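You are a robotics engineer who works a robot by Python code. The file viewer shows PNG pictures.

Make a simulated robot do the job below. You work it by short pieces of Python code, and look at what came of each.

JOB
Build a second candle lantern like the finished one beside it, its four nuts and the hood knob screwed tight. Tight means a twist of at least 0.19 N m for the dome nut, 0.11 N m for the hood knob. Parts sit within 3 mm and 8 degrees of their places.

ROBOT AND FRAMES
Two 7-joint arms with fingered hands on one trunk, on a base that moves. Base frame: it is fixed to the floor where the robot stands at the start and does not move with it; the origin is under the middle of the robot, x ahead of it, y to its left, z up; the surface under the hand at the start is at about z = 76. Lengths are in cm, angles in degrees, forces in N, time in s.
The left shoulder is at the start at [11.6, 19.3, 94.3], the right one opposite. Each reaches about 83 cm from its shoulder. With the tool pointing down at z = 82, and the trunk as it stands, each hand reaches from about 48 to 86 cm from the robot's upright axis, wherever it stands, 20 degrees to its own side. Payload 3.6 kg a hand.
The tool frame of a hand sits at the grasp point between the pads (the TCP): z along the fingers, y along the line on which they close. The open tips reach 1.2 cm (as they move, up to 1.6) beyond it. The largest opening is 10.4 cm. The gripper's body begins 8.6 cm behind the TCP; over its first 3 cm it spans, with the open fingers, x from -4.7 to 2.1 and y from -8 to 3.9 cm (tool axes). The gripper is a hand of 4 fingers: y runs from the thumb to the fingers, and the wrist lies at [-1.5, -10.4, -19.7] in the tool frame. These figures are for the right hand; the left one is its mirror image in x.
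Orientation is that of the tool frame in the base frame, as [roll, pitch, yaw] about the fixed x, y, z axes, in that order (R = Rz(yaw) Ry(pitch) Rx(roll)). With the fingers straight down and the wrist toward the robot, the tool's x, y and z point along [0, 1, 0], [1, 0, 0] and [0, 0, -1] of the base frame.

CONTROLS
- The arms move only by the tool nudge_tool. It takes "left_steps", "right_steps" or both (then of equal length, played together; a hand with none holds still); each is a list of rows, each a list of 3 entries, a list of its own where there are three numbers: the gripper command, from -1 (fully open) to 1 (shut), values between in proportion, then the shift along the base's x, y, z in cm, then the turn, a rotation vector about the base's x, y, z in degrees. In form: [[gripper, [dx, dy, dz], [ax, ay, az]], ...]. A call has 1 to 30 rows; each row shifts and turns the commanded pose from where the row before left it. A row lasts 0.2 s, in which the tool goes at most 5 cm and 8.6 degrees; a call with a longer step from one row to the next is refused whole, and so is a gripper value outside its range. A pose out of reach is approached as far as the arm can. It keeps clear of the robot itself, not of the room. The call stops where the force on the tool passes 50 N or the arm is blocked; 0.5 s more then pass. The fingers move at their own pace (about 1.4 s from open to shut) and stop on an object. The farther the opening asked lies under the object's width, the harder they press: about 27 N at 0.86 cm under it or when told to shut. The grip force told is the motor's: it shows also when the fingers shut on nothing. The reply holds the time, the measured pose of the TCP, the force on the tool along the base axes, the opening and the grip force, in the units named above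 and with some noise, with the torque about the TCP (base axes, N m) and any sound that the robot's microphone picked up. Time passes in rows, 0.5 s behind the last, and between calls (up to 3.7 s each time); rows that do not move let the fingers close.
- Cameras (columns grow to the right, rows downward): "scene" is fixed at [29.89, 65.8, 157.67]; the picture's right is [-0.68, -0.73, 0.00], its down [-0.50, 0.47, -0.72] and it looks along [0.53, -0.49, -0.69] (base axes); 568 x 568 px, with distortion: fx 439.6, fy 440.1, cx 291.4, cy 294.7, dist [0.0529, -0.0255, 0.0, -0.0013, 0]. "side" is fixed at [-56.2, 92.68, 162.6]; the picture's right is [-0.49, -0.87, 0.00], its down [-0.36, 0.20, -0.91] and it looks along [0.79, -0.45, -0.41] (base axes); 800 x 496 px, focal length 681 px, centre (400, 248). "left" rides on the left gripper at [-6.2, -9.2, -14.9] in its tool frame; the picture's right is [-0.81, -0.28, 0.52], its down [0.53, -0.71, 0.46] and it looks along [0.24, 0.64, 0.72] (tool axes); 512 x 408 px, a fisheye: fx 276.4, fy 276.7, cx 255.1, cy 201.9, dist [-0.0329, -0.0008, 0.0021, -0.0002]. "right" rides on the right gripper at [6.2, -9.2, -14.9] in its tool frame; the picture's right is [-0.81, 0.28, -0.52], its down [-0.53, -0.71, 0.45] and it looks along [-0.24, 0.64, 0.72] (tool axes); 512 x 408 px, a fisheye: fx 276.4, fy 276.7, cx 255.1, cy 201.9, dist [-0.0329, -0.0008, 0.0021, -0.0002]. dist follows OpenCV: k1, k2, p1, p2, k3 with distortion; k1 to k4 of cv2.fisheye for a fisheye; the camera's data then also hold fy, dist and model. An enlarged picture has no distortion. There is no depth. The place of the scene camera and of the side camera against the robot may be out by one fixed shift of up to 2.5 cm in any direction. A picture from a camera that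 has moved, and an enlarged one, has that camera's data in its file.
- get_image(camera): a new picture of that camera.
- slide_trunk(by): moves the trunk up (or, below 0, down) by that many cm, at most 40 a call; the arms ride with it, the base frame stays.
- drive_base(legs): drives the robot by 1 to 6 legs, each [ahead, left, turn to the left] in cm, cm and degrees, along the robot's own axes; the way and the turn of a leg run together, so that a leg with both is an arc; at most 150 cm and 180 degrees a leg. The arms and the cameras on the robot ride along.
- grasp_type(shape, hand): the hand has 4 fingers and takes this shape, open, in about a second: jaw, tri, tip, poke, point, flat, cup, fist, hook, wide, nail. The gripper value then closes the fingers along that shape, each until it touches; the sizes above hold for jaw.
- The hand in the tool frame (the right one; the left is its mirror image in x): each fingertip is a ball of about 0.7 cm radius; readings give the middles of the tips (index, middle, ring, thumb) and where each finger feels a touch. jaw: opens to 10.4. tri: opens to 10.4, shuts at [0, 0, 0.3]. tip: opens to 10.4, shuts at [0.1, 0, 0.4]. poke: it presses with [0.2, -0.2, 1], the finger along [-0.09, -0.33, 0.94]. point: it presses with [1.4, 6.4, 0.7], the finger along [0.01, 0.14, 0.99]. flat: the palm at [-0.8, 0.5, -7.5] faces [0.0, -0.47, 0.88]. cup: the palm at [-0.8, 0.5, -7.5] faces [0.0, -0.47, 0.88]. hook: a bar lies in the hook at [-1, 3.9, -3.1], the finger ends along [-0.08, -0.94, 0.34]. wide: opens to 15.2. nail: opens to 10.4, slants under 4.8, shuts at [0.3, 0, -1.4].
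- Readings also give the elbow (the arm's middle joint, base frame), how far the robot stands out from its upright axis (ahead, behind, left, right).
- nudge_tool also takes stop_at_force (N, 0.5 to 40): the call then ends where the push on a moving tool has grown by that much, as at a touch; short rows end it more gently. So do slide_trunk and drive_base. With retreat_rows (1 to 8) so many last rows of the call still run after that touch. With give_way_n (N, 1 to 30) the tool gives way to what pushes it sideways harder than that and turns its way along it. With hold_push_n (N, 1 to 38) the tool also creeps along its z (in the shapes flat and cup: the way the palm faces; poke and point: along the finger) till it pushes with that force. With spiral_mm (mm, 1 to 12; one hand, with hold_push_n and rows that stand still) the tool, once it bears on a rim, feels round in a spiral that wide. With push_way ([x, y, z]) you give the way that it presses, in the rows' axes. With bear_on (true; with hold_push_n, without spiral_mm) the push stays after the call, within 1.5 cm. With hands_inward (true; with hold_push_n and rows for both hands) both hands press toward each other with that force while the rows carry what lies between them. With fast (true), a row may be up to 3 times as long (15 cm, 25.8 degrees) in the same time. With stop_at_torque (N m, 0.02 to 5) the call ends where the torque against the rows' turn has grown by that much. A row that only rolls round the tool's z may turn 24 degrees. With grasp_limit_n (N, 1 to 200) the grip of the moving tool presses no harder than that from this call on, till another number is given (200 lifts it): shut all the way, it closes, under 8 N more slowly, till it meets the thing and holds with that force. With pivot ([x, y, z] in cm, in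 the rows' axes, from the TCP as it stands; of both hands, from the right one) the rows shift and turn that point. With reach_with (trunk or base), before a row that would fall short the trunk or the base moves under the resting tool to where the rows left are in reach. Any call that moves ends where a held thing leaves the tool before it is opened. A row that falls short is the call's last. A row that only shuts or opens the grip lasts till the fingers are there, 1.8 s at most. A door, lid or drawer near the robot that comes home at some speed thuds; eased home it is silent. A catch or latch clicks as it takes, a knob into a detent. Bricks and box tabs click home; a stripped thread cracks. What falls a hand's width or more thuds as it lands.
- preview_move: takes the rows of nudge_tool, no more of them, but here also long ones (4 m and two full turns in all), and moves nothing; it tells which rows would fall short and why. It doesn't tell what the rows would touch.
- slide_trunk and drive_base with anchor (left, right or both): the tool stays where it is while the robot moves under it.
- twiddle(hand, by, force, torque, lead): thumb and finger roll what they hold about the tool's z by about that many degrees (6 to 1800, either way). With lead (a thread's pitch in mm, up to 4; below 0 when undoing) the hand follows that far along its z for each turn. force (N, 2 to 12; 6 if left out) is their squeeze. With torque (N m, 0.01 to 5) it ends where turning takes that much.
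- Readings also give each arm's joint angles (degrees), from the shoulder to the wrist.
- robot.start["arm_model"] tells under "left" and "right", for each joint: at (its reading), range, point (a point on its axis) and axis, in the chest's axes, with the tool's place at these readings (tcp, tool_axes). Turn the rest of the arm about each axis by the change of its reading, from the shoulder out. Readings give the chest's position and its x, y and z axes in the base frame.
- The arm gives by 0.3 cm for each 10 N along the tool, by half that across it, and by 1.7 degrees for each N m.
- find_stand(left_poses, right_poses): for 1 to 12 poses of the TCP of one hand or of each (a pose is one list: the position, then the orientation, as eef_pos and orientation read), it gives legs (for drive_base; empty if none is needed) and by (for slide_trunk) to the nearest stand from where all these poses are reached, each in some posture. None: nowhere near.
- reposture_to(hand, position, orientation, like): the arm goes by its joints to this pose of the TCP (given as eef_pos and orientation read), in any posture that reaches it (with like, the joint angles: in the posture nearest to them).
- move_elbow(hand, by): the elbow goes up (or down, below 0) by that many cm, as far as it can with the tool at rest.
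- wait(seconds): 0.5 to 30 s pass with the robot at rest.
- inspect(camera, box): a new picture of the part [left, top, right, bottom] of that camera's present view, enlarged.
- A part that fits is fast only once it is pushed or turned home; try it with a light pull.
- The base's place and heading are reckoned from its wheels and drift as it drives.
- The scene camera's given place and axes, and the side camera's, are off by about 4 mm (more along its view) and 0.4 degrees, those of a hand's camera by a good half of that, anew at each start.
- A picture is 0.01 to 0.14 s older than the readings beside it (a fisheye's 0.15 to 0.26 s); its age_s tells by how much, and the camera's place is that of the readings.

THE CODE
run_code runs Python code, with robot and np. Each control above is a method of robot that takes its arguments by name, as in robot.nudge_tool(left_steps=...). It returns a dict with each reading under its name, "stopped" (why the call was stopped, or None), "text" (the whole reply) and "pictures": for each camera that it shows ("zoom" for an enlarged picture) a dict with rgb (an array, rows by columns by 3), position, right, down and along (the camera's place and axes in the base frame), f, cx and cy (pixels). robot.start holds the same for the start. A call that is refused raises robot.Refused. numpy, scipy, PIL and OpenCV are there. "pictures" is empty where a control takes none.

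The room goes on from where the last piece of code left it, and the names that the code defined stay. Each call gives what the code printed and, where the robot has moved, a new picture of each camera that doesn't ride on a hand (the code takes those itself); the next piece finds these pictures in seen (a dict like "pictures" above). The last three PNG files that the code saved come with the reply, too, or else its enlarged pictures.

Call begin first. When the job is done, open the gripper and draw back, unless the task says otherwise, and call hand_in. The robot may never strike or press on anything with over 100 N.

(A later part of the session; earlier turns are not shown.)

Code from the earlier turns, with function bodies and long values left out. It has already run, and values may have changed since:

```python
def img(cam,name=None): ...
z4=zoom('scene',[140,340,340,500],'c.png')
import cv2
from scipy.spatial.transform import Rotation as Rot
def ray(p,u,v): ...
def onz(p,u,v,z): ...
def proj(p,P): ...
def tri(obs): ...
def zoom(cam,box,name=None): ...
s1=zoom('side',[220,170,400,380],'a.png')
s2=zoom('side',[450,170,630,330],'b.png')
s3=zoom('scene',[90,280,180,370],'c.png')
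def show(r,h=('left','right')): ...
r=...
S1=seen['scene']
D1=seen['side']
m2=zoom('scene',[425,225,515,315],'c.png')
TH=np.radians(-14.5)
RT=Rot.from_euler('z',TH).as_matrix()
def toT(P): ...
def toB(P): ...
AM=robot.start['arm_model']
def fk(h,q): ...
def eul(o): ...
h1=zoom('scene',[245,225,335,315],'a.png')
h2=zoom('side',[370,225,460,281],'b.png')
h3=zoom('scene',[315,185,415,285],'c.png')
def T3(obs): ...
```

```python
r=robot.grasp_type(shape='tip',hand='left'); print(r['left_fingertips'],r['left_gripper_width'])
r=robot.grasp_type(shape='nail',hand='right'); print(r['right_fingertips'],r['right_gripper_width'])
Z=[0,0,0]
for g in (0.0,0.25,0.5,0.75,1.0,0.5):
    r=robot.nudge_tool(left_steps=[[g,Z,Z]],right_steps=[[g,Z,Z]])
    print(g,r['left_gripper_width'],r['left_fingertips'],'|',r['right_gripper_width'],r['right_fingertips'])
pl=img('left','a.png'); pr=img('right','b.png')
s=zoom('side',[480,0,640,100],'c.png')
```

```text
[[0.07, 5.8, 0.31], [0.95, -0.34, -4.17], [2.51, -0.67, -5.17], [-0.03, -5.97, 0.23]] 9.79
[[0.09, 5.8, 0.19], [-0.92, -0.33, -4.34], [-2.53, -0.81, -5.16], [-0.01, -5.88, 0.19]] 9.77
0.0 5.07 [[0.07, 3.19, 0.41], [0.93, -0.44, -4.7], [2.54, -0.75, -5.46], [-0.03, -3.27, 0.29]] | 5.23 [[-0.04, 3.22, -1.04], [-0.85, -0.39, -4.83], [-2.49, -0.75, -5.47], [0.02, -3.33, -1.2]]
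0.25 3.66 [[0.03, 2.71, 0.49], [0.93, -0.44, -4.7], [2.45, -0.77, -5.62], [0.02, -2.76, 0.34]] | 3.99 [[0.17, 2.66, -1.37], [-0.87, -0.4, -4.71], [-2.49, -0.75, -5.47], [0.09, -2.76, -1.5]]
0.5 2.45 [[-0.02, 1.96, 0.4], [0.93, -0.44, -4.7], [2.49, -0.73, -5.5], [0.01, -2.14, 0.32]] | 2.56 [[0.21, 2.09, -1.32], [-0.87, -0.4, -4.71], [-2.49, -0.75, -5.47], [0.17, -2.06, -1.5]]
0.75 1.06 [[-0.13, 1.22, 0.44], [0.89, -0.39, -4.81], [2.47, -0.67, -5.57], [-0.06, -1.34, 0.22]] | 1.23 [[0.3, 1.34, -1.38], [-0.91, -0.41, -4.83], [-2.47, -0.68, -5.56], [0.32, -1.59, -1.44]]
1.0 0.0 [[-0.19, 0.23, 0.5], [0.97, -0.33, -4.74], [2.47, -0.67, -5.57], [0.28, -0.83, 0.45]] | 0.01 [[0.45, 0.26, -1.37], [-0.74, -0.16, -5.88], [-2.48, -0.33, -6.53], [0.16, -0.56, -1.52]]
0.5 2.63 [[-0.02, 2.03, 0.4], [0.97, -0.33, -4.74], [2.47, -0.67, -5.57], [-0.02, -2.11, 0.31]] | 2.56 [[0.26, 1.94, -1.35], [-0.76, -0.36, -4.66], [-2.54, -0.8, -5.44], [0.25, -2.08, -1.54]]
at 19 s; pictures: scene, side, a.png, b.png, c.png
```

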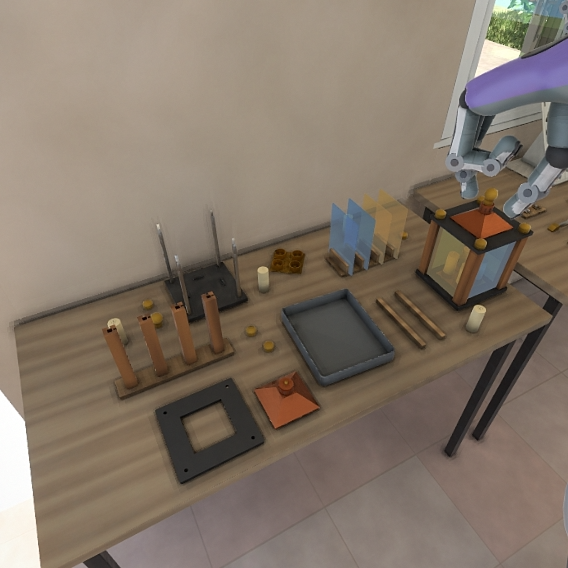

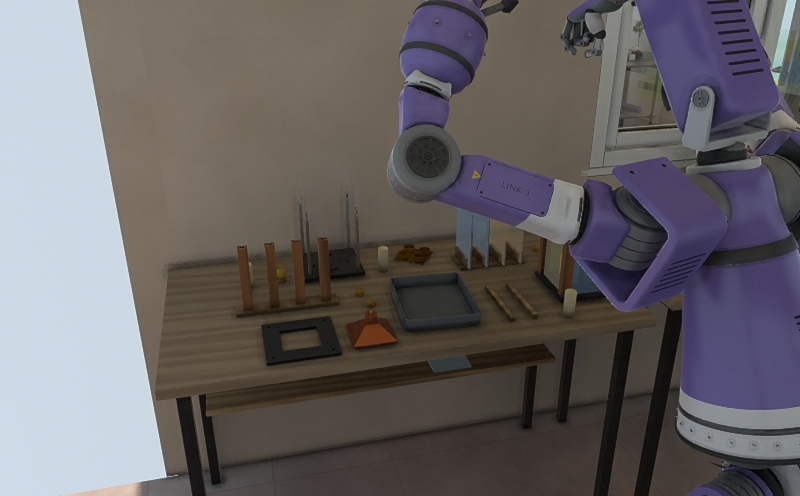

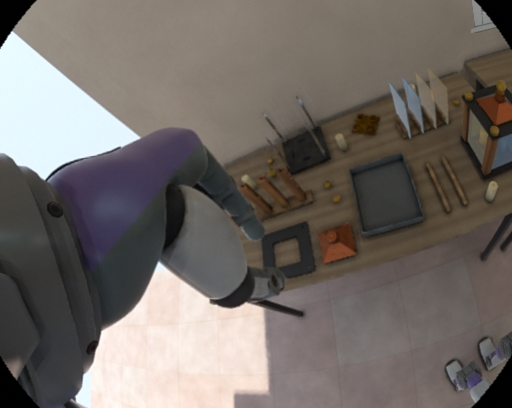

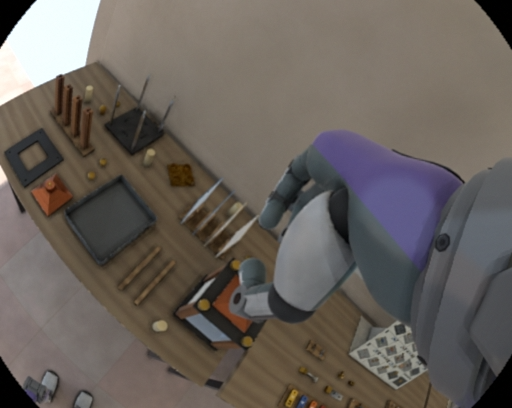

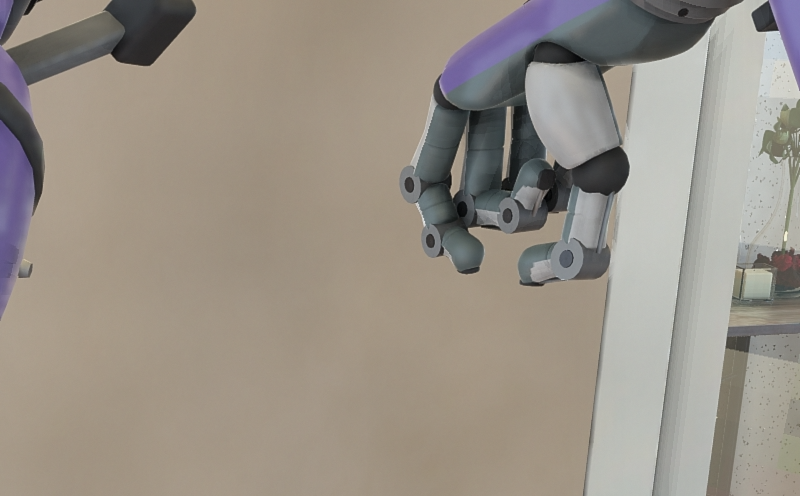

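```python
def base_T(r):
    x,y,hd=r['robot x, y, heading']; P=toT([x,y,0]); return P[0],P[1],hd+14.5
def drive_to(a,b,hdT=0.0,**kw):
    r=robot.wait(seconds=0.5)
    x,y,hd=r['robot x, y, heading']
    tgt=toB([a,b,0]); d=tgt[:2]-np.array([x,y]); c,s=np.cos(np.radians(hd)),np.sin(np.radians(hd))
    legs=[]
    dh=(hdT-14.5)-hd
    if abs(dh)>0.7:
        legs.append([0,0,float(dh)]); c,s=np.cos(np.radians(hd+dh)),np.sin(np.radians(hd+dh))
    legs.append([float(c*d[0]+s*d[1]),float(-s*d[0]+c*d[1]),0])
    r=robot.drive_base(legs=legs,**kw)
    print('drive',r['stopped'],np.round(base_T(r),2))
    return r
r=drive_to(26,10)
show(r)
pl=img('left','a.png'); pr=img('right','b.png')
```

```text
drive None [26.38 10.29  0.2 ]
t=23 stop=None
 left pos [75.63, 21.94, 137.19] ori [-179.9, 0.2, 75.7] F [0.8, 0.7, 0.4] M [-0.01, -0.01, 0.01] w 2.63 f 0.1 j [134.3, 59.0, -54.2, 99.5, 87.4, -115.3, 37.9]
 right pos [73.87, -19.17, 139.6] ori [179.8, -0.2, 75.9] F [-0.1, 0.6, 0.3] M [-0.01, -0.02, 0.0] w 2.56 f 0.0 j [140.7, 28.0, -66.9, 80.4, -99.3, 108.5, -130.3]
at 23 s; pictures: scene, side, a.png, b.png
```

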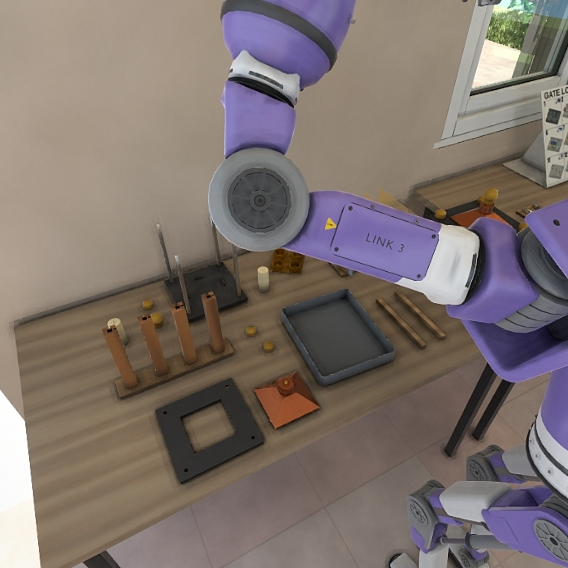

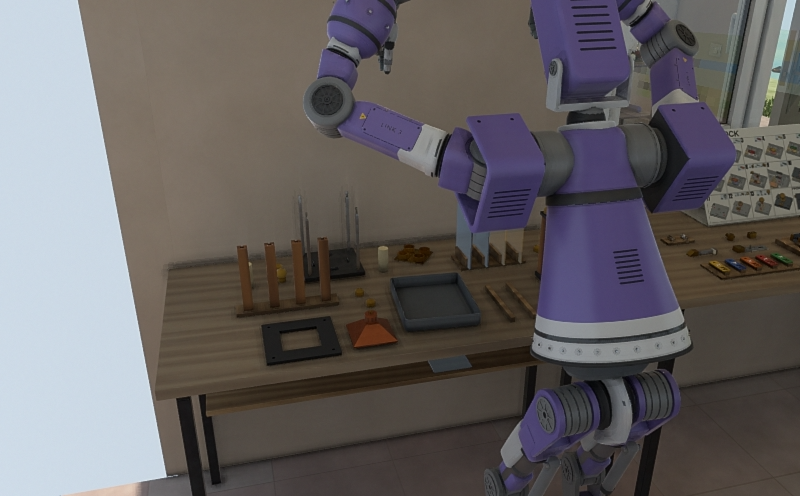

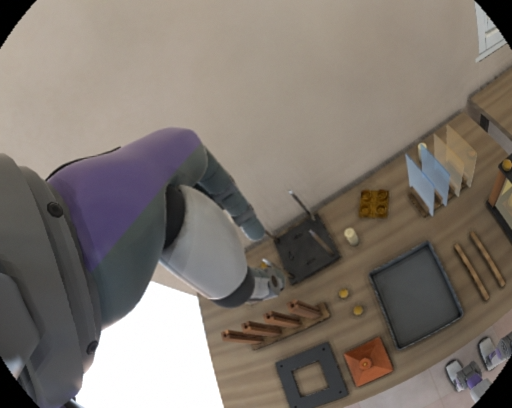

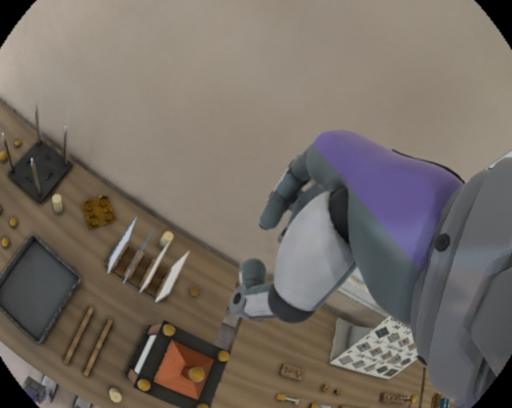

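```python
from scipy.optimize import least_squares
RN=np.array([[0,1,0],[1,0,0],[0,0,-1.]]).T
def Rv(v): return Rot.from_rotvec(np.radians(np.array(v,float))).as_matrix()
def ori(yaw=0,fwd=0,side=0):
    # table frame; fwd>0: fingers lean to +a ; side>0: fingers lean to +b (applied after yaw)
    return Rv([side,0,0])@Rv([0,-fwd,0])@Rv([0,0,yaw])@RN
ST={'r':r}
GR={'left':0.5,'right':0.5}
def upd(r): ST['r']=r; return r
def poseT(h,r=None):
    r=r or ST['r']; return toT(r[h+'_eef_pos']), RT.T@eul(r[h+'_orientation'])
def sh(h=('left','right'),r=None):
    r=r or ST['r']
    if isinstance(h,str): h=(h,)
    for a in h:
        p,R=poseT(a,r); 
        print(a,'t=%.0f'%r['time_s'],'stop',r['stopped'],'T',p,'rv',np.degrees(Rot.from_matrix(R@RN.T).as_rotvec()).round(1),'F',toT(r[a+'_contact_force']).round(1),'M',toT(r[a+'_moment']),'w',r[a+'_gripper_width'],'f',r[a+'_finger_force'],'j',np.round(r[a+'_joint angles']).astype(int))
def rows_to(h,P,R=None,g=None,step=4.0,astep=8.0,frm=None,n=None):
    p0,R0=frm if frm is not None else poseT(h)
    P=p0 if P is None else np.array(P,float)
    d=toB(P-p0); rv=np.zeros(3) if R is None else toB(np.degrees(Rot.from_matrix(R@R0.T).as_rotvec()))
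    if n is None: n=int(max(1,np.ceil(np.linalg.norm(d)/step),np.ceil(np.linalg.norm(rv)/astep)))
    g=GR[h] if g is None else g
    return [[float(g),(d/n).tolist(),(rv/n).tolist()] for _ in range(n)]
def nudge(h,rows,**kw):
    r=upd(robot.nudge_tool(**{h+'_steps':rows},**kw)); GR[h]=rows[-1][0]; return r
def preview(h,rows):
    return robot.preview_move(**{h+'_steps':rows})
def goto(h,P,R=None,g=None,step=4.0,astep=8.0,quiet=False,**kw):
    rows=rows_to(h,P,R,g,step,astep)
    for i in range(0,len(rows),30):
        r=nudge(h,rows[i:i+30],**kw)
        if r['stopped']: break
    if not quiet: sh(h)
    return r
def grip(h,g,**kw):
    r=nudge(h,[[float(g),Z,Z]],**kw); return r
CH={0:(10.12,95.49,40.9),10:(7.53,105.49,35.6),20:(5.94,114.69,30.3),30:(2.84,125.39,20.1),36:(0,131,10)}
def chest_at(stand,tr):
    ks=sorted(CH); x,z,pi=[np.interp(tr,ks,[CH[k][i] for k in ks]) for i in range(3)]
    Rb=Rv([0,0,stand[2] if len(stand)>2 else 0])
    return np.array([stand[0],stand[1],0])+Rb@np.array([x,0,z]), Rb@Rv([0,pi,0])
def ik(h,P,R,stand,tr,q0=None,n=6,seed=0):
    c,C=chest_at(stand,tr); Pc=C.T@(np.array(P,float)-c); Rc=C.T@R
    rg=np.array(AM[h]['range'],float); lo,hi=rg[:,0]+3,rg[:,1]-3
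    rs=np.random.RandomState(seed); out=[]
    def res(q):
        p,Rr,_=fk(h,q); return np.r_[p-Pc,np.degrees(Rot.from_matrix(Rr@Rc.T).as_rotvec())*0.3]
    for i in range(n):
        s=np.clip(q0,lo+.1,hi-.1) if (i==0 and q0 is not None) else lo+(hi-lo)*rs.rand(7)
        o=least_squares(res,s,bounds=(lo,hi),max_nfev=40)
        out.append((round(float(np.linalg.norm(o.fun)),2),o.x))
        if out[-1][0]<0.05 and q0 is not None: break
    out.sort(key=lambda t:t[0]); e,q=out[0]
    return e,q.round(0),(C@fk(h,q)[2][3]+c).round(0)
qL=r['left_joint angles']; qR=r['right_joint angles']
import time; t0=time.time()
for tr in (10,20,30):
  for P,o in [([106.5,56.4,113],(0,)),([106.5,56.4,93],(0,)),([106.5,42.6,113],(-90,)),([99.6,56.4,111],(-90,)),([99.6,49.5,79],(0,))]:
    print(tr,P,o,ik('left',P,ori(*o),(40,35),tr,qL,n=2))
print(time.time()-t0)
o,d=ray(seen['side'],206,410); oT,dT=toT(o),toT(d)
for b in (84,88,92): print('shelf',oT+dT*(b-oT[1])/dT[1])
```

```text
10 [106.5, 56.4, 113] (0,) (0.0, array([ 141.,   28.,  -54.,   60.,   60., -100.,   23.]), array([ 76.,  67., 113.]))
10 [106.5, 56.4, 93] (0,) (0.0, array([115.,  41., -57.,  86.,  56., -86.,  36.]), array([ 74.,  73., 101.]))
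10 [106.5, 42.6, 113] (-90,) (3.23, array([ 151.,    5.,  -72.,   11.,  113., -100.,  -69.]), array([ 77.,  54., 118.]))
10 [99.6, 56.4, 111] (-90,) (0.0, array([ 153.,   26.,  -90.,   28.,  131., -110.,  -71.]), array([ 75.,  65., 118.]))
10 [99.6, 49.5, 79] (0,) (0.0, array([ 96.,  42., -61., 107.,  40., -82.,  56.]), array([71., 73., 93.]))
20 [106.5, 56.4, 113] (0,) (0.0, array([ 116.,   28.,  -39.,   71.,   46., -100.,   23.]), array([ 76.,  67., 114.]))
20 [106.5, 56.4, 93] (0,) (0.0, array([ 125.,   44., -100.,   84.,   67.,  -57.,   49.]), array([ 72.,  74., 115.]))
20 [106.5, 42.6, 113] (-90,) (1.87, array([136.,   4., -63.,  11., 103., -98., -73.]), array([ 77.,  54., 123.]))
20 [99.6, 56.4, 111] (-90,) (0.0, array([ 129.,   33.,  -66.,   46.,  112., -104.,  -66.]), array([ 75.,  69., 119.]))
20 [99.6, 49.5, 79] (0,) (0.0, array([ 99.,  42., -88.,  97.,  38., -62.,  68.]), array([ 71.,  73., 105.]))
30 [106.5, 56.4, 113] (0,) (0.0, array([ 142.,   30., -134.,   72.,  103.,  -44.,   37.]), array([ 69.,  68., 138.]))
30 [106.5, 56.4, 93] (0,) (0.0, array([ 67., -10.,  24.,  69., -14., -74., -19.]), array([ 69.,  50., 106.]))
30 [106.5, 42.6, 113] (-90,) (2.15, array([114.,   3., -50.,  11.,  87., -90., -80.]), array([ 76.,  54., 129.]))
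30 [99.6, 56.4, 111] (-90,) (0.0, array([114.,  33., -82.,  42., 121., -91., -77.]), array([ 72.,  69., 127.]))
30 [99.6, 49.5, 79] (0,) (0.0, array([ 66.,  29., -65.,  74.,  25., -53.,  52.]), array([ 66.,  67., 106.]))
1.2112147808074951
shelf [31.21 84.   82.86]
shelf [83.43 88.   44.59]
shelf [135.66  92.     6.33]
at 23 s; pictures: none, as the robot has not moved
```

```python
r=upd(robot.slide_trunk(by=-8)); sh()
rows=rows_to('right',[72,-36,118],ori(10,0,25))
print(preview('right',rows)['text'])
```

```text
left t=24 stop None T [ 67.43  40.09 129.29] rv [-0.2  0.3  0.2] F [0.7 0.8 0.2] M [ 0.    0.   -0.01] w 2.63 f 0.0 j [ 150   61  -59  101   92 -116   40]
right t=24 stop None T [ 76.2   -0.31 131.79] rv [ 0.2 -0.3  0.4] F [-0.5  0.1  0. ] M [ 0.04 -0.01  0.  ] w 2.56 f 0.0 j [ 150   29  -64   84  -98  112 -127]
right hand would fall short: row 10 (row 10: joint 7 at its end (1 is at the shoulder); short by 3.0 cm and 2.0 degrees; another posture of the arm reaches the last pose; with reach_with the robot looks for a place from which the rows are in reach)
right fingertips at the last pose, as now bent (base frame): [[62.7, -53.4, 119.3], [59.9, -55.4, 121.7], [59.4, -57.3, 121.7], [58.6, -53.1, 119.1]]
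at 24 s; pictures: scene, side
```

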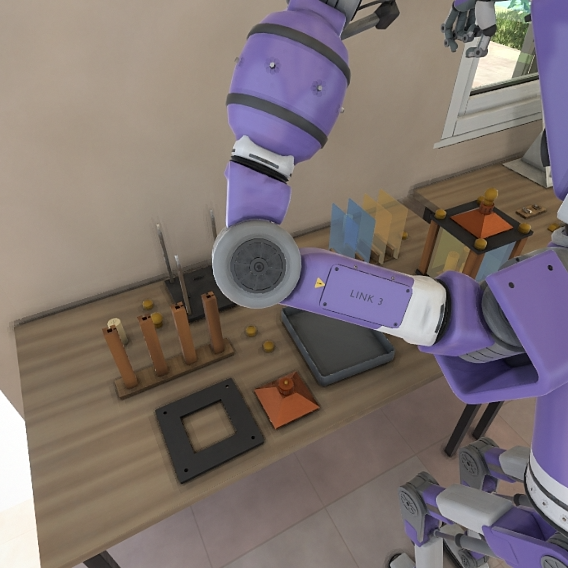

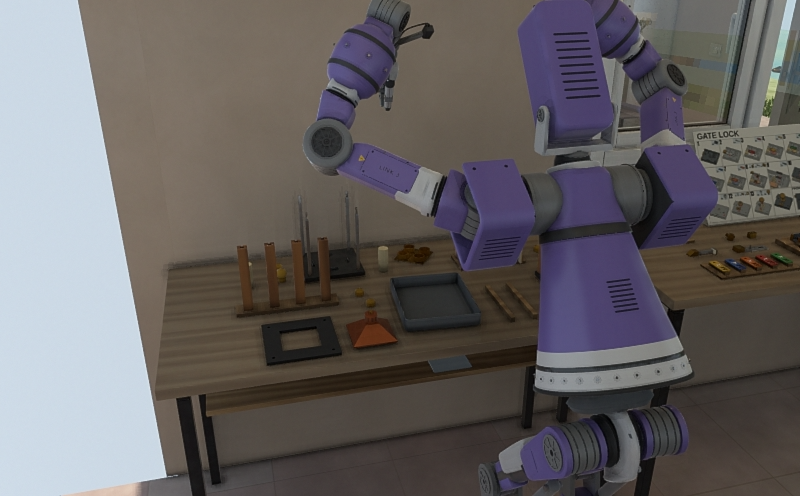

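```python
qR=ST['r']['right_joint angles']; qF=list(qR); qF[4]+=180; qF[5]*=-1; qF[6]+=180
for P,o,st in [([72,-36,118],(10,0,25),(26.4,10.3)),([72,-34,118],(40,0,15),(26.4,10.3)),([100,24,79],(0,),(40,35)),([100,24,79],(50,),(40,35)),([91,11,93],(90,),(40,35)),([91,-4,93],(90,),(40,35)),([91,-4,113],(90,),(40,35)),([103,2,82],(30,),(40,35)),([56,-4,82],(0,),(40,35)),([99.6,49.5,82],(10,),(40,45)),([106.5,49.5,111],(0,),(40,55)),([99.6,56.4,111],(90,),(40,55))]:
    print(P,o,ik('right',P,ori(*o),st,22,qR,n=1)[:2],ik('right',P,ori(*o),st,22,qF,n=1)[:2])
rows=rows_to('right',[72,-32,118],ori(40,0,15))
print(preview('right',rows)['text'])
```

```text
[72, -36, 118] (10, 0, 25) (3.09, array([ 124.,   87.,  -58.,   85.,  -72.,   86., -169.])) (1.11, array([110.,  78., -36.,  73., 103., -98.,   0.]))
[72, -34, 118] (40, 0, 15) (9.3, array([  84.,   63.,    9.,   93.,  -90.,  112., -169.])) (0.56, array([ 108.,   74.,  -33.,   72.,  110., -102.,  -27.]))
[100, 24, 79] (0,) (0.95, array([ 100.,   34.,  -93.,   88., -138.,   59., -111.])) (1.56, array([ 87.,  31., -73.,  85.,  37., -67.,  56.]))
[100, 24, 79] (50,) (1.49, array([ 125.,   30., -136.,   84.,  -90.,   11., -169.])) (2.89, array([ 83.,  36., -68.,  87.,  54., -52.,   3.]))
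[91, 11, 93] (90,) (11.61, array([ 152.,   58., -144.,  123., -122.,   25., -169.])) (1.66, array([ 80.,  51., -38.,  92.,  95., -90., -57.]))
[91, -4, 93] (90,) (0.15, array([ -30.,  144.,   -6.,   62., -161.,  -76., -130.])) (3.25, array([ 79.,  64., -37.,  80., 101., -90., -77.]))
[91, -4, 113] (90,) (21.45, array([  93.,   57.,  -14.,  103.,  -87.,  112., -169.])) (0.44, array([ 132.,   56.,  -77.,   50.,  120., -112.,  -80.]))
[103, 2, 82] (30,) (3.14, array([ 131.,   49., -141.,   80.,  -89.,   12., -169.])) (4.19, array([ 83.,  53., -62.,  81.,  58., -49.,   5.]))
[56, -4, 82] (0,) (0.24, array([ 102.,  143., -127.,  140., -130.,   14., -169.])) (0.04, array([  98.,  141., -126.,  141.,   37.,  -12.,   26.]))
[99.6, 49.5, 82] (10,) (0.52, array([ 105.,   14.,  -97.,   80., -135.,   62., -110.])) (0.0, array([ 93.,  14., -80.,  82.,  33., -70.,  62.]))
[106.5, 49.5, 111] (0,) (0.38, array([ 128.,   20.,  -77.,   72., -116.,   84., -130.])) (0.0, array([136.,  20., -91.,  70.,  75., -76.,  52.]))
[99.6, 56.4, 111] (90,) (10.84, array([ 149.,   29., -110.,  101.,  -90.,   37., -169.])) (1.14, array([117.,  13., -54.,  59.,  95., -90., -42.]))
right hand would fall short: row 7, 8, 9 (row 7: joint 7 at its end (1 is at the shoulder); short by 3.5 cm and 4.0 degrees; another posture of the arm reaches the last pose; with reach_with the robot looks for a place from which the rows are in reach)
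right fingertips at the last pose, as now bent (base frame): [[63.5, -48.3, 119.6], [61.5, -51.0, 122.2], [62.0, -52.8, 122.6], [59.8, -50.0, 119.0]]
at 24 s; pictures: scene, side
```

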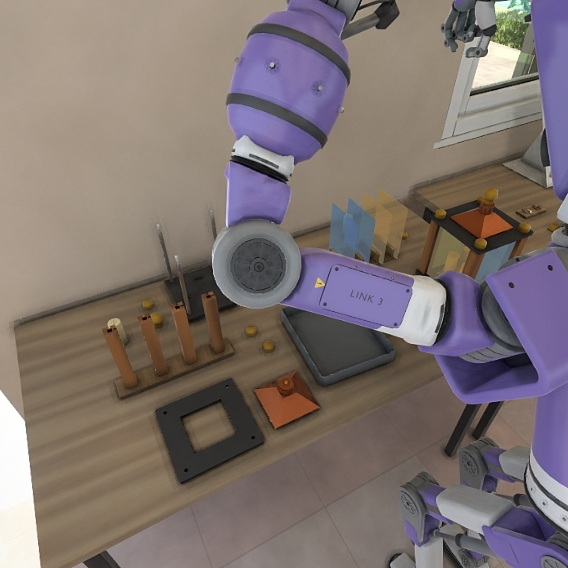

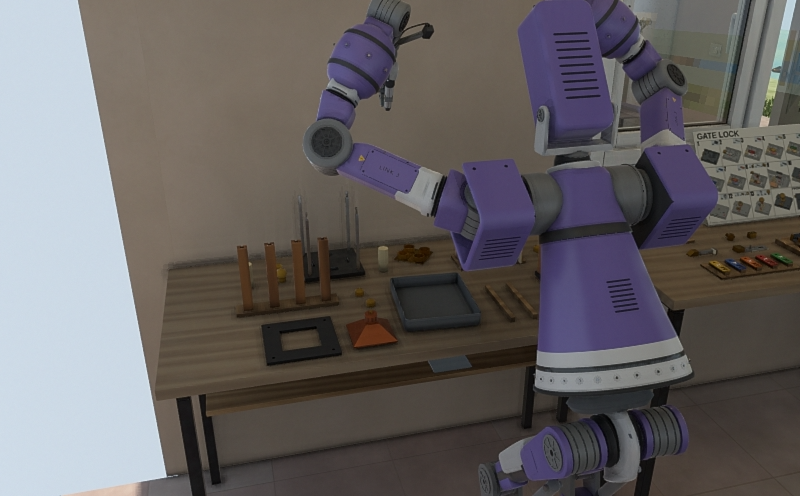

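```python
def fkJ(h,q):
    m=AM[h]; R=np.eye(3); t=np.zeros(3); pts=[]; axs=[]
    for i in range(7):
        ax=np.array(m['axis'][i]); ax=ax/np.linalg.norm(ax); p=np.array(m['point'][i])
        pts.append(R@p+t); axs.append(R@ax)
        Ri=cv2.Rodrigues(ax*np.radians(q[i]-m['at'][i]))[0]
        t=t+R@(p-Ri@p); R=R@Ri
    P=R@np.array(m['tcp'])+t; pts=np.array(pts); axs=np.array(axs)
    return P,R@np.array(m['tool_axes']).T,pts,np.vstack([np.cross(axs,P-pts).T,axs.T*20])
def ik(h,P,R,stand,tr,q0,it=150):
    c,C=chest_at(stand,tr); Pc=C.T@(np.array(P,float)-c); Rc=C.T@R
    rg=np.array(AM[h]['range'],float); lo,hi=rg[:,0]+2,rg[:,1]-2
    q=np.clip(np.array(q0,float),lo,hi)
    for k in range(it):
        p,Rr,pts,J=fkJ(h,q); e=np.r_[Pc-p,20*Rot.from_matrix(Rc@Rr.T).as_rotvec()]
        if np.linalg.norm(e)<0.01: break
        w=np.ones(7)
        for _ in range(3):
            Jw=J*w; dq=np.degrees(Jw.T@np.linalg.solve(Jw@Jw.T+4*np.eye(6),e))
            bad=((q<=lo)&(dq<0))|((q>=hi)&(dq>0))
            if not bad.any(): break
            w[bad]=0
        dq*=min(1,10/np.abs(dq).max()); q=np.clip(q+dq,lo,hi)
    return round(float(np.linalg.norm(e)),2),q.round(0),(C@pts[3]+c).round(0)
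def eulB(R): return Rot.from_matrix(RT@R).as_euler('xyz',degrees=True).tolist()
def repost(h,P,R,like=None):
    kw={} if like is None else dict(like=[float(x) for x in like])
    r=upd(robot.reposture_to(hand=h,position=toB(P).tolist(),orientation=eulB(R),**kw)); sh(h); return r
e,q,el=ik('right',[74,-8,130],ori(10),(26.4,10.3),22,qF); print(e,q,el)
r=repost('right',[74,-8,130],ori(10),q)
rows=rows_to('right',[72,-34,118],ori(30,0,18))
print(preview('right',rows)['text'])
```

```text
0.0 [ 145.   43.  -59.   93.   88. -110.   40.] [ 55. -28. 128.]
right t=30 stop None T [ 74.02  -8.02 129.9 ] rv [0.1 0.  9.9] F [ 0.3 -0.7 -0.3] M [0.   0.02 0.02] w 2.54 f 0.1 j [ 150   46  -67   93   92 -106   40]
every row is in reach
right fingertips at the last pose, as now bent (base frame): [[62.9, -50.7, 119.8], [60.6, -53.1, 122.3], [60.8, -55.0, 122.5], [59.0, -51.7, 119.2]]
at 30 s; pictures: scene, side
```

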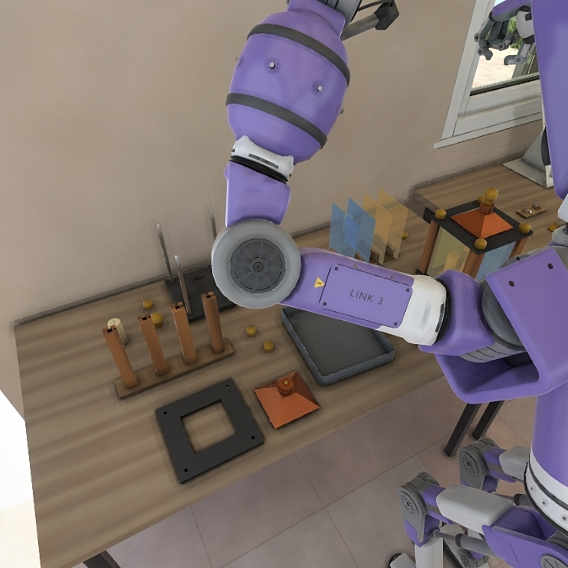

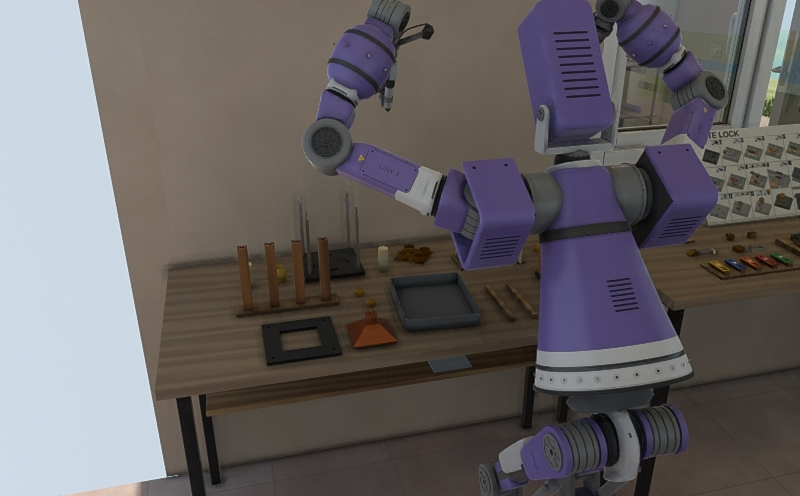

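```python
r=goto('right',[72,-34,118],ori(30,0,18))
r=goto('right',[76,-36,106],ori(35,0,20))
def zoomat(cam,PT,half,name=None,p=None):
    p=p or img(cam)
    u,v=proj(p,toB(PT))[0]
    H,W=p['rgb'].shape[:2]; hw=half; hh=half*H/W
    u=min(max(u,hw),W-hw); v=min(max(v,hh),H-hh)
    return zoom(cam,[int(round(u-hw)),int(round(v-hh)),int(round(u+hw)),int(round(v+hh))],name)
pr=img('right','a.png')
zz=zoomat('right',[70,-12,86],90,'b.png',pr)
```

```text
right t=32 stop None T [ 71.9  -34.08 118.02] rv [17.5 -4.8 30.1] F [0.3 0.5 0.4] M [-0.   -0.02 -0.04] w 2.54 f 0.1 j [122  80 -56  73 116 -94 -21]
right t=34 stop None T [ 76.07 -35.95 105.96] rv [19.2 -6.  34.2] F [-0.  -0.2 -0.5] M [ 0.   -0.01  0.  ] w 2.54 f 0.1 j [106  79 -62  65 127 -81 -43]
at 34 s; pictures: scene, side, a.png, b.png
```

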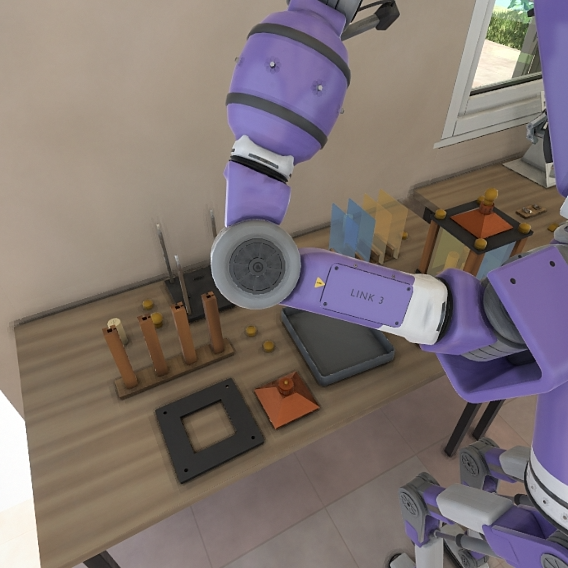

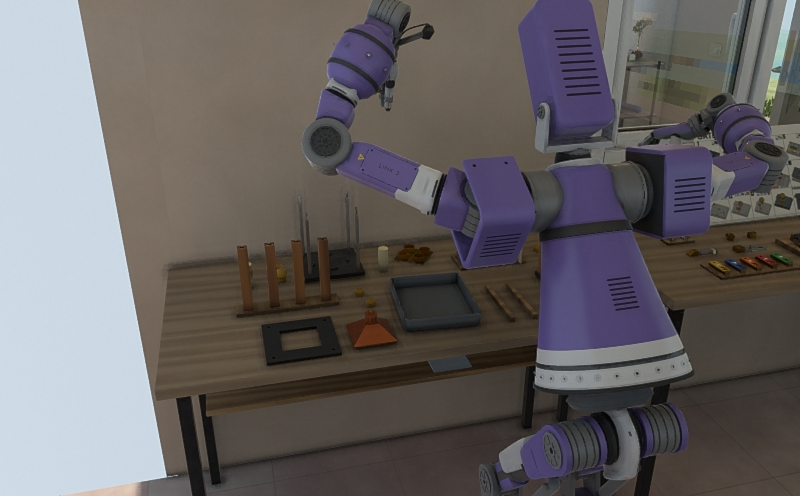

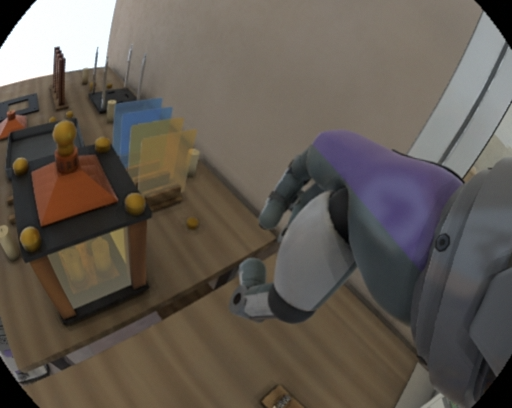

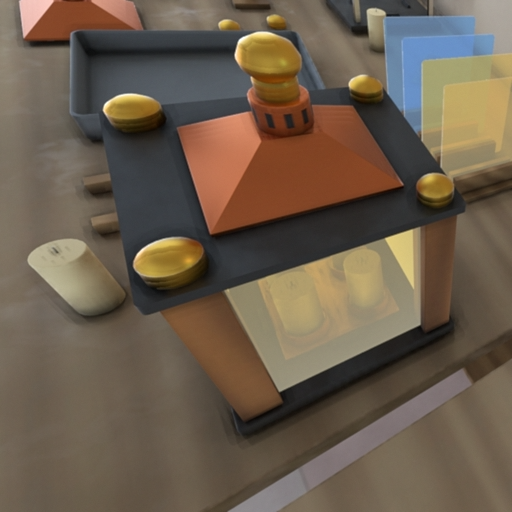

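```python
r=goto('right',[72,-30,122],ori(20,0,0))
r=goto('right',[72,-8,124],ori(10,0,0))
r=upd(drive_to(33,35))
print(r['stands out'],r['chest position'],r['trunk travel left (down, up)'])
sh()
```

```text
right t=35 stop None T [ 71.94 -30.01 122.32] rv [ 0.1 -0.3 19.9] F [-0.4  0.7  0.9] M [0.   0.02 0.01] w 2.54 f 0.1 j [ 130   75  -53   90   95 -101   -1]
right t=37 stop None T [ 72.02  -7.92 123.8 ] rv [ 0.1  0.5 10.3] F [ 0.2 -0.5  0.8] M [ 0.   -0.01 -0.01] w 2.54 f 0.1 j [ 141   52  -62  108   91 -104   47]
drive None [32.59 35.16  0.  ]
[51.8, 26.0, 52.8, 49.8] [45.84, 24.46, 116.7] [-39.1, 14.5]
left t=40 stop None T [ 74.31  64.68 129.2 ] rv [-0.3  0.1 -0.2] F [-0.  -0.2  0.2] M [-0.01  0.04  0.03] w 2.63 f 0.1 j [ 149   61  -58  101   92 -116   40]
right t=40 stop None T [ 78.44  16.54 123.71] rv [ 0.3  0.4 10.1] F [-0.3 -0.7  0.4] M [ 0.06 -0.02  0.02] w 2.54 f 0.2 j [ 141   52  -62  108   91 -104   47]
at 40 s; pictures: scene, side
```

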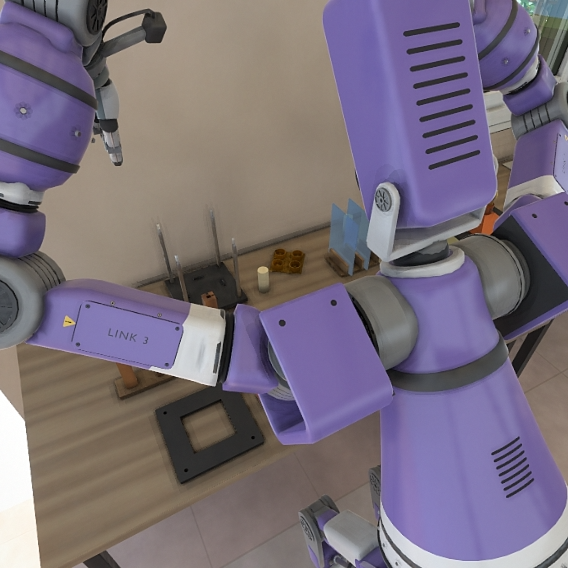

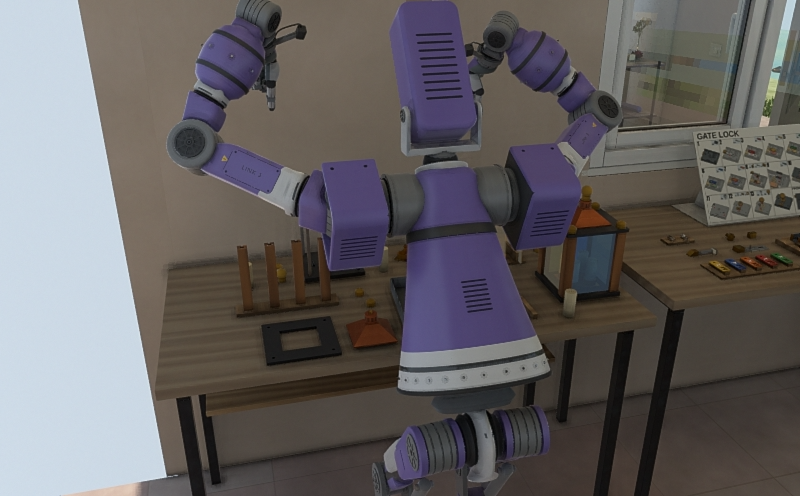

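```python
rows=rows_to('right',[74,12,104],ori(60,-15,10))
print(preview('right',rows)['text'])
r=goto('right',[74,14,112],ori(60,-15,10))
pr=img('right','a.png')
pts=[[a,35,z] for a in (33,38,43,50.5) for z in (76,)]
print(proj(pr,toB(pts)))
```

```text
every row is in reach
right fingertips at the last pose, as now bent (base frame): [[76.2, -5.6, 105.5], [75.9, -8.7, 108.2], [77.1, -10.2, 108.5], [73.4, -8.6, 105.5]]
right t=42 stop None T [ 74.11  14.16 112.05] rv [17.   8.2 60.6] F [-0.4 -1.1  0. ] M [0.01 0.   0.01] w 2.54 f 0.1 j [113  68 -55 105 124 -87 -11]
[[ 20.69 246.14]
 [ 37.41 246.61]
 [ 55.49 246.95]
 [ 85.06 247.15]]
at 42 s; pictures: scene, side, a.png
```

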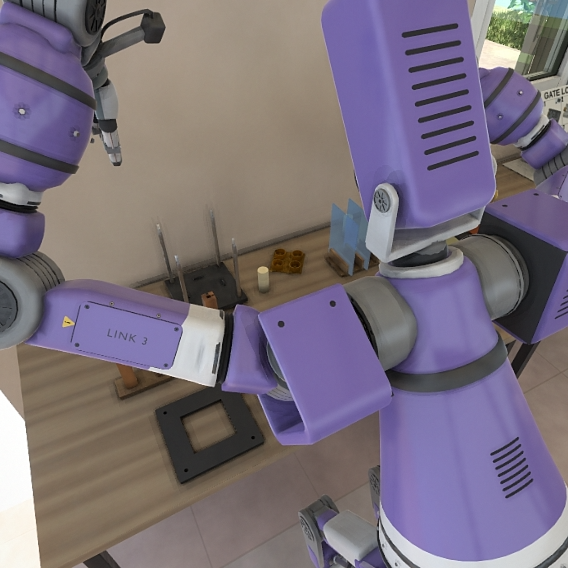

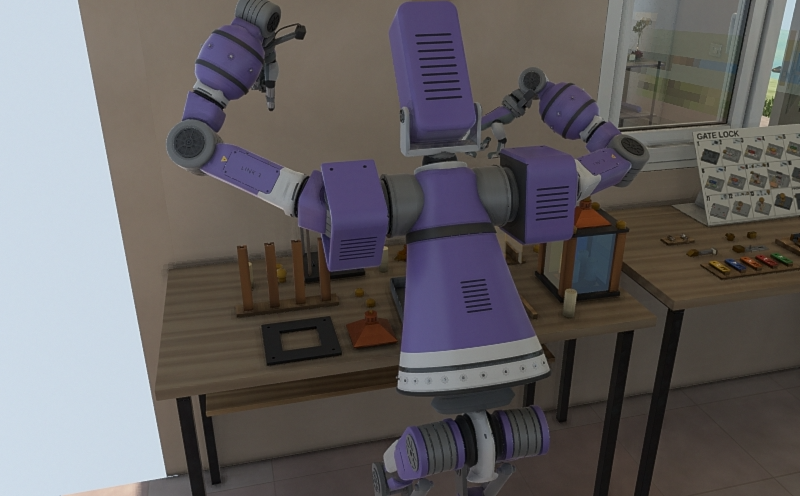

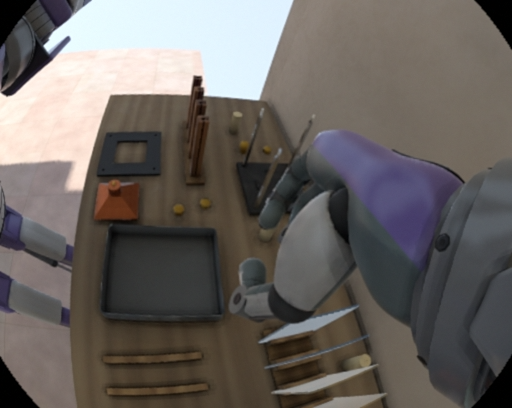

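```python
r=upd(drive_to(41.5,35))
print(r['stands out'],r['chest position'],r['trunk travel left (down, up)'])
r=goto('right',[88,26,108],ori(45,0,5))
r=goto('left',[96,64,112],ori(-20,0,0))
pr=img('right','a.png'); pl=img('left','b.png')
zz=zoomat('left',[99.6,49.5,80],90,'c.png',pl)
```

```text
drive None [41.32 35.18 -0.1 ]
[49.0, 26.0, 52.8, 54.6] [54.48, 22.15, 116.58] [-39.0, 14.6]
right t=45 stop None T [ 87.83  26.11 108.03] rv [ 5.  -2.1 44.8] F [-0.2 -0.5  0.9] M [ 0.    0.   -0.01] w 2.54 f 0.1 j [117  54 -64 121  89 -72  24]
left t=47 stop None T [ 95.96  64.04 112.09] rv [ -0.   -0.1 -20.4] F [ 0.5 -0.6  0.2] M [-0.01  0.02 -0.01] w 2.63 f 0.0 j [124  65 -66  98  88 -82  14]
at 47 s; pictures: scene, side, a.png, b.png, c.png
```

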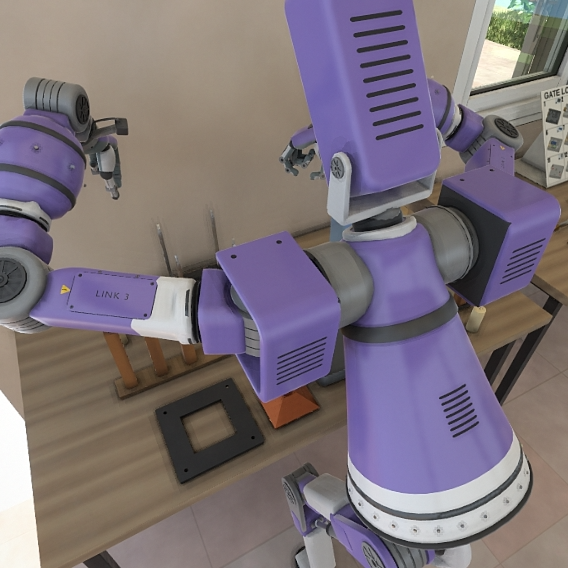

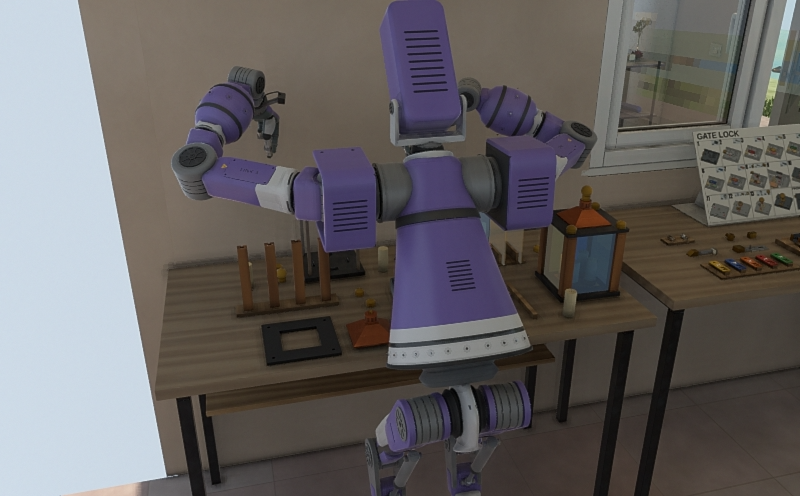

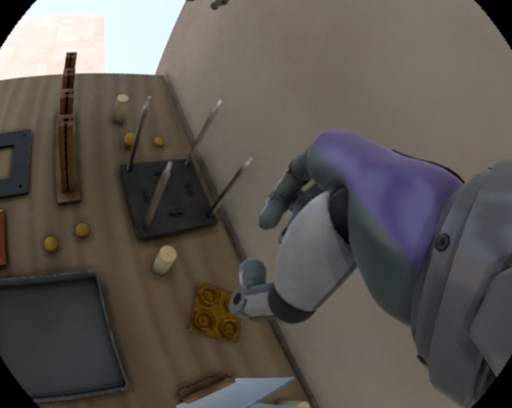

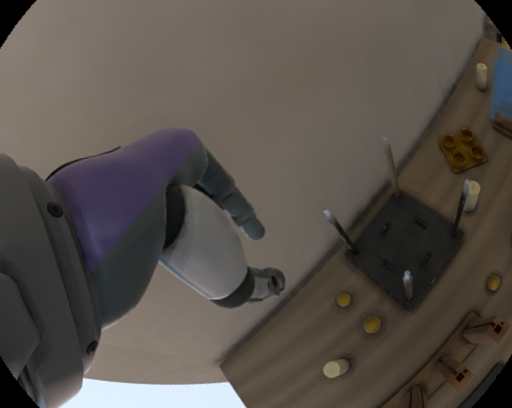

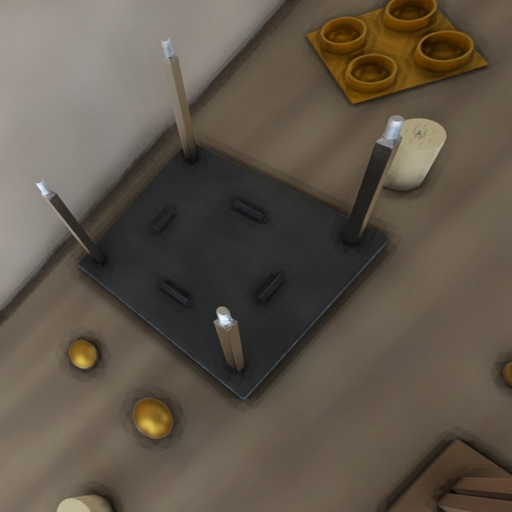

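```python
for i in range(4):
    r_=robot.get_image(camera='left'); p=r_['pictures']['left']
    print(r_.keys() if i==0 else '',np.round(p['position'],3).tolist(),np.round(p['along'],4).tolist(),np.round(p['right'],4).tolist(),r_.get('left_eef_pos'),r_.get('left_orientation'),r_.get('time_s'))
for i in range(3):
    r_=upd(robot.wait(seconds=0.5)); p=img('left')
    print(np.round(p['position'],3).tolist(),np.round(p['along'],4).tolist(),r_['left_eef_pos'],r_['left_orientation'],r_['left_joint angles'],r_['chest position'],r_['robot x, y, heading'])
    R=eul(r_['left_orientation']); print('   in tool',R.T@(p['position']-np.array(r_['left_eef_pos'])),(R.T@p['along']).round(4).tolist())
print({k:v for k,v in zz.items() if k!='rgb'})
```

```text
dict_keys(['stopped', 'text', 'taken', 'pictures']) [97.94, 38.05, 126.84] [0.6703, -0.1691, -0.7226] [-0.6868, -0.5102, -0.5177] None None None
 [97.94, 38.05, 126.84] [0.6703, -0.1691, -0.7226] [-0.6868, -0.5102, -0.5177] None None None
 [97.94, 38.05, 126.84] [0.6703, -0.1691, -0.7226] [-0.6868, -0.5102, -0.5177] None None None
 [97.94, 38.05, 126.84] [0.6703, -0.1691, -0.7226] [-0.6868, -0.5102, -0.5177] None None None
[98.0, 38.05, 126.8] [0.6693, -0.1656, -0.7244] [108.91, 37.96, 112.06] [-179.8, -0.1, 55.4] [124.3, 64.5, -65.6, 98.1, 87.4, -82.4, 13.9] [54.45, 22.02, 116.2] [48.85, 23.7, -14.6]
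   in tool [ -6.1   -9.08 -14.72] [0.2425, 0.6475, 0.7226]
[97.99, 38.05, 126.81] [0.6694, -0.1655, -0.7243] [108.91, 37.97, 112.07] [-179.9, -0.1, 55.4] [124.3, 64.6, -65.6, 98.1, 87.4, -82.4, 13.9] [54.46, 22.01, 116.2] [48.85, 23.7, -14.6]
   in tool [ -6.11  -9.06 -14.73] [0.2426, 0.6462, 0.7236]
[98.0, 38.05, 126.8] [0.6694, -0.1654, -0.7244] [108.91, 37.97, 112.07] [-179.9, -0.1, 55.4] [124.3, 64.6, -65.6, 98.1, 87.4, -82.4, 13.9] [54.46, 22.01, 116.2] [48.85, 23.7, -14.6]
   in tool [ -6.1   -9.05 -14.72] [0.2427, 0.6462, 0.7237]
{'position': array([ 97.94,  38.05, 126.84]), 'right': array([-0.69, -0.51, -0.52]), 'down': array([-0.28,  0.84, -0.46]), 'along': array([ 0.67, -0.17, -0.72]), 'f': 484.7, 'cx': -87.3, 'cy': 166.9, 'age_s': 0.207}
at 48 s; pictures: scene, side
```

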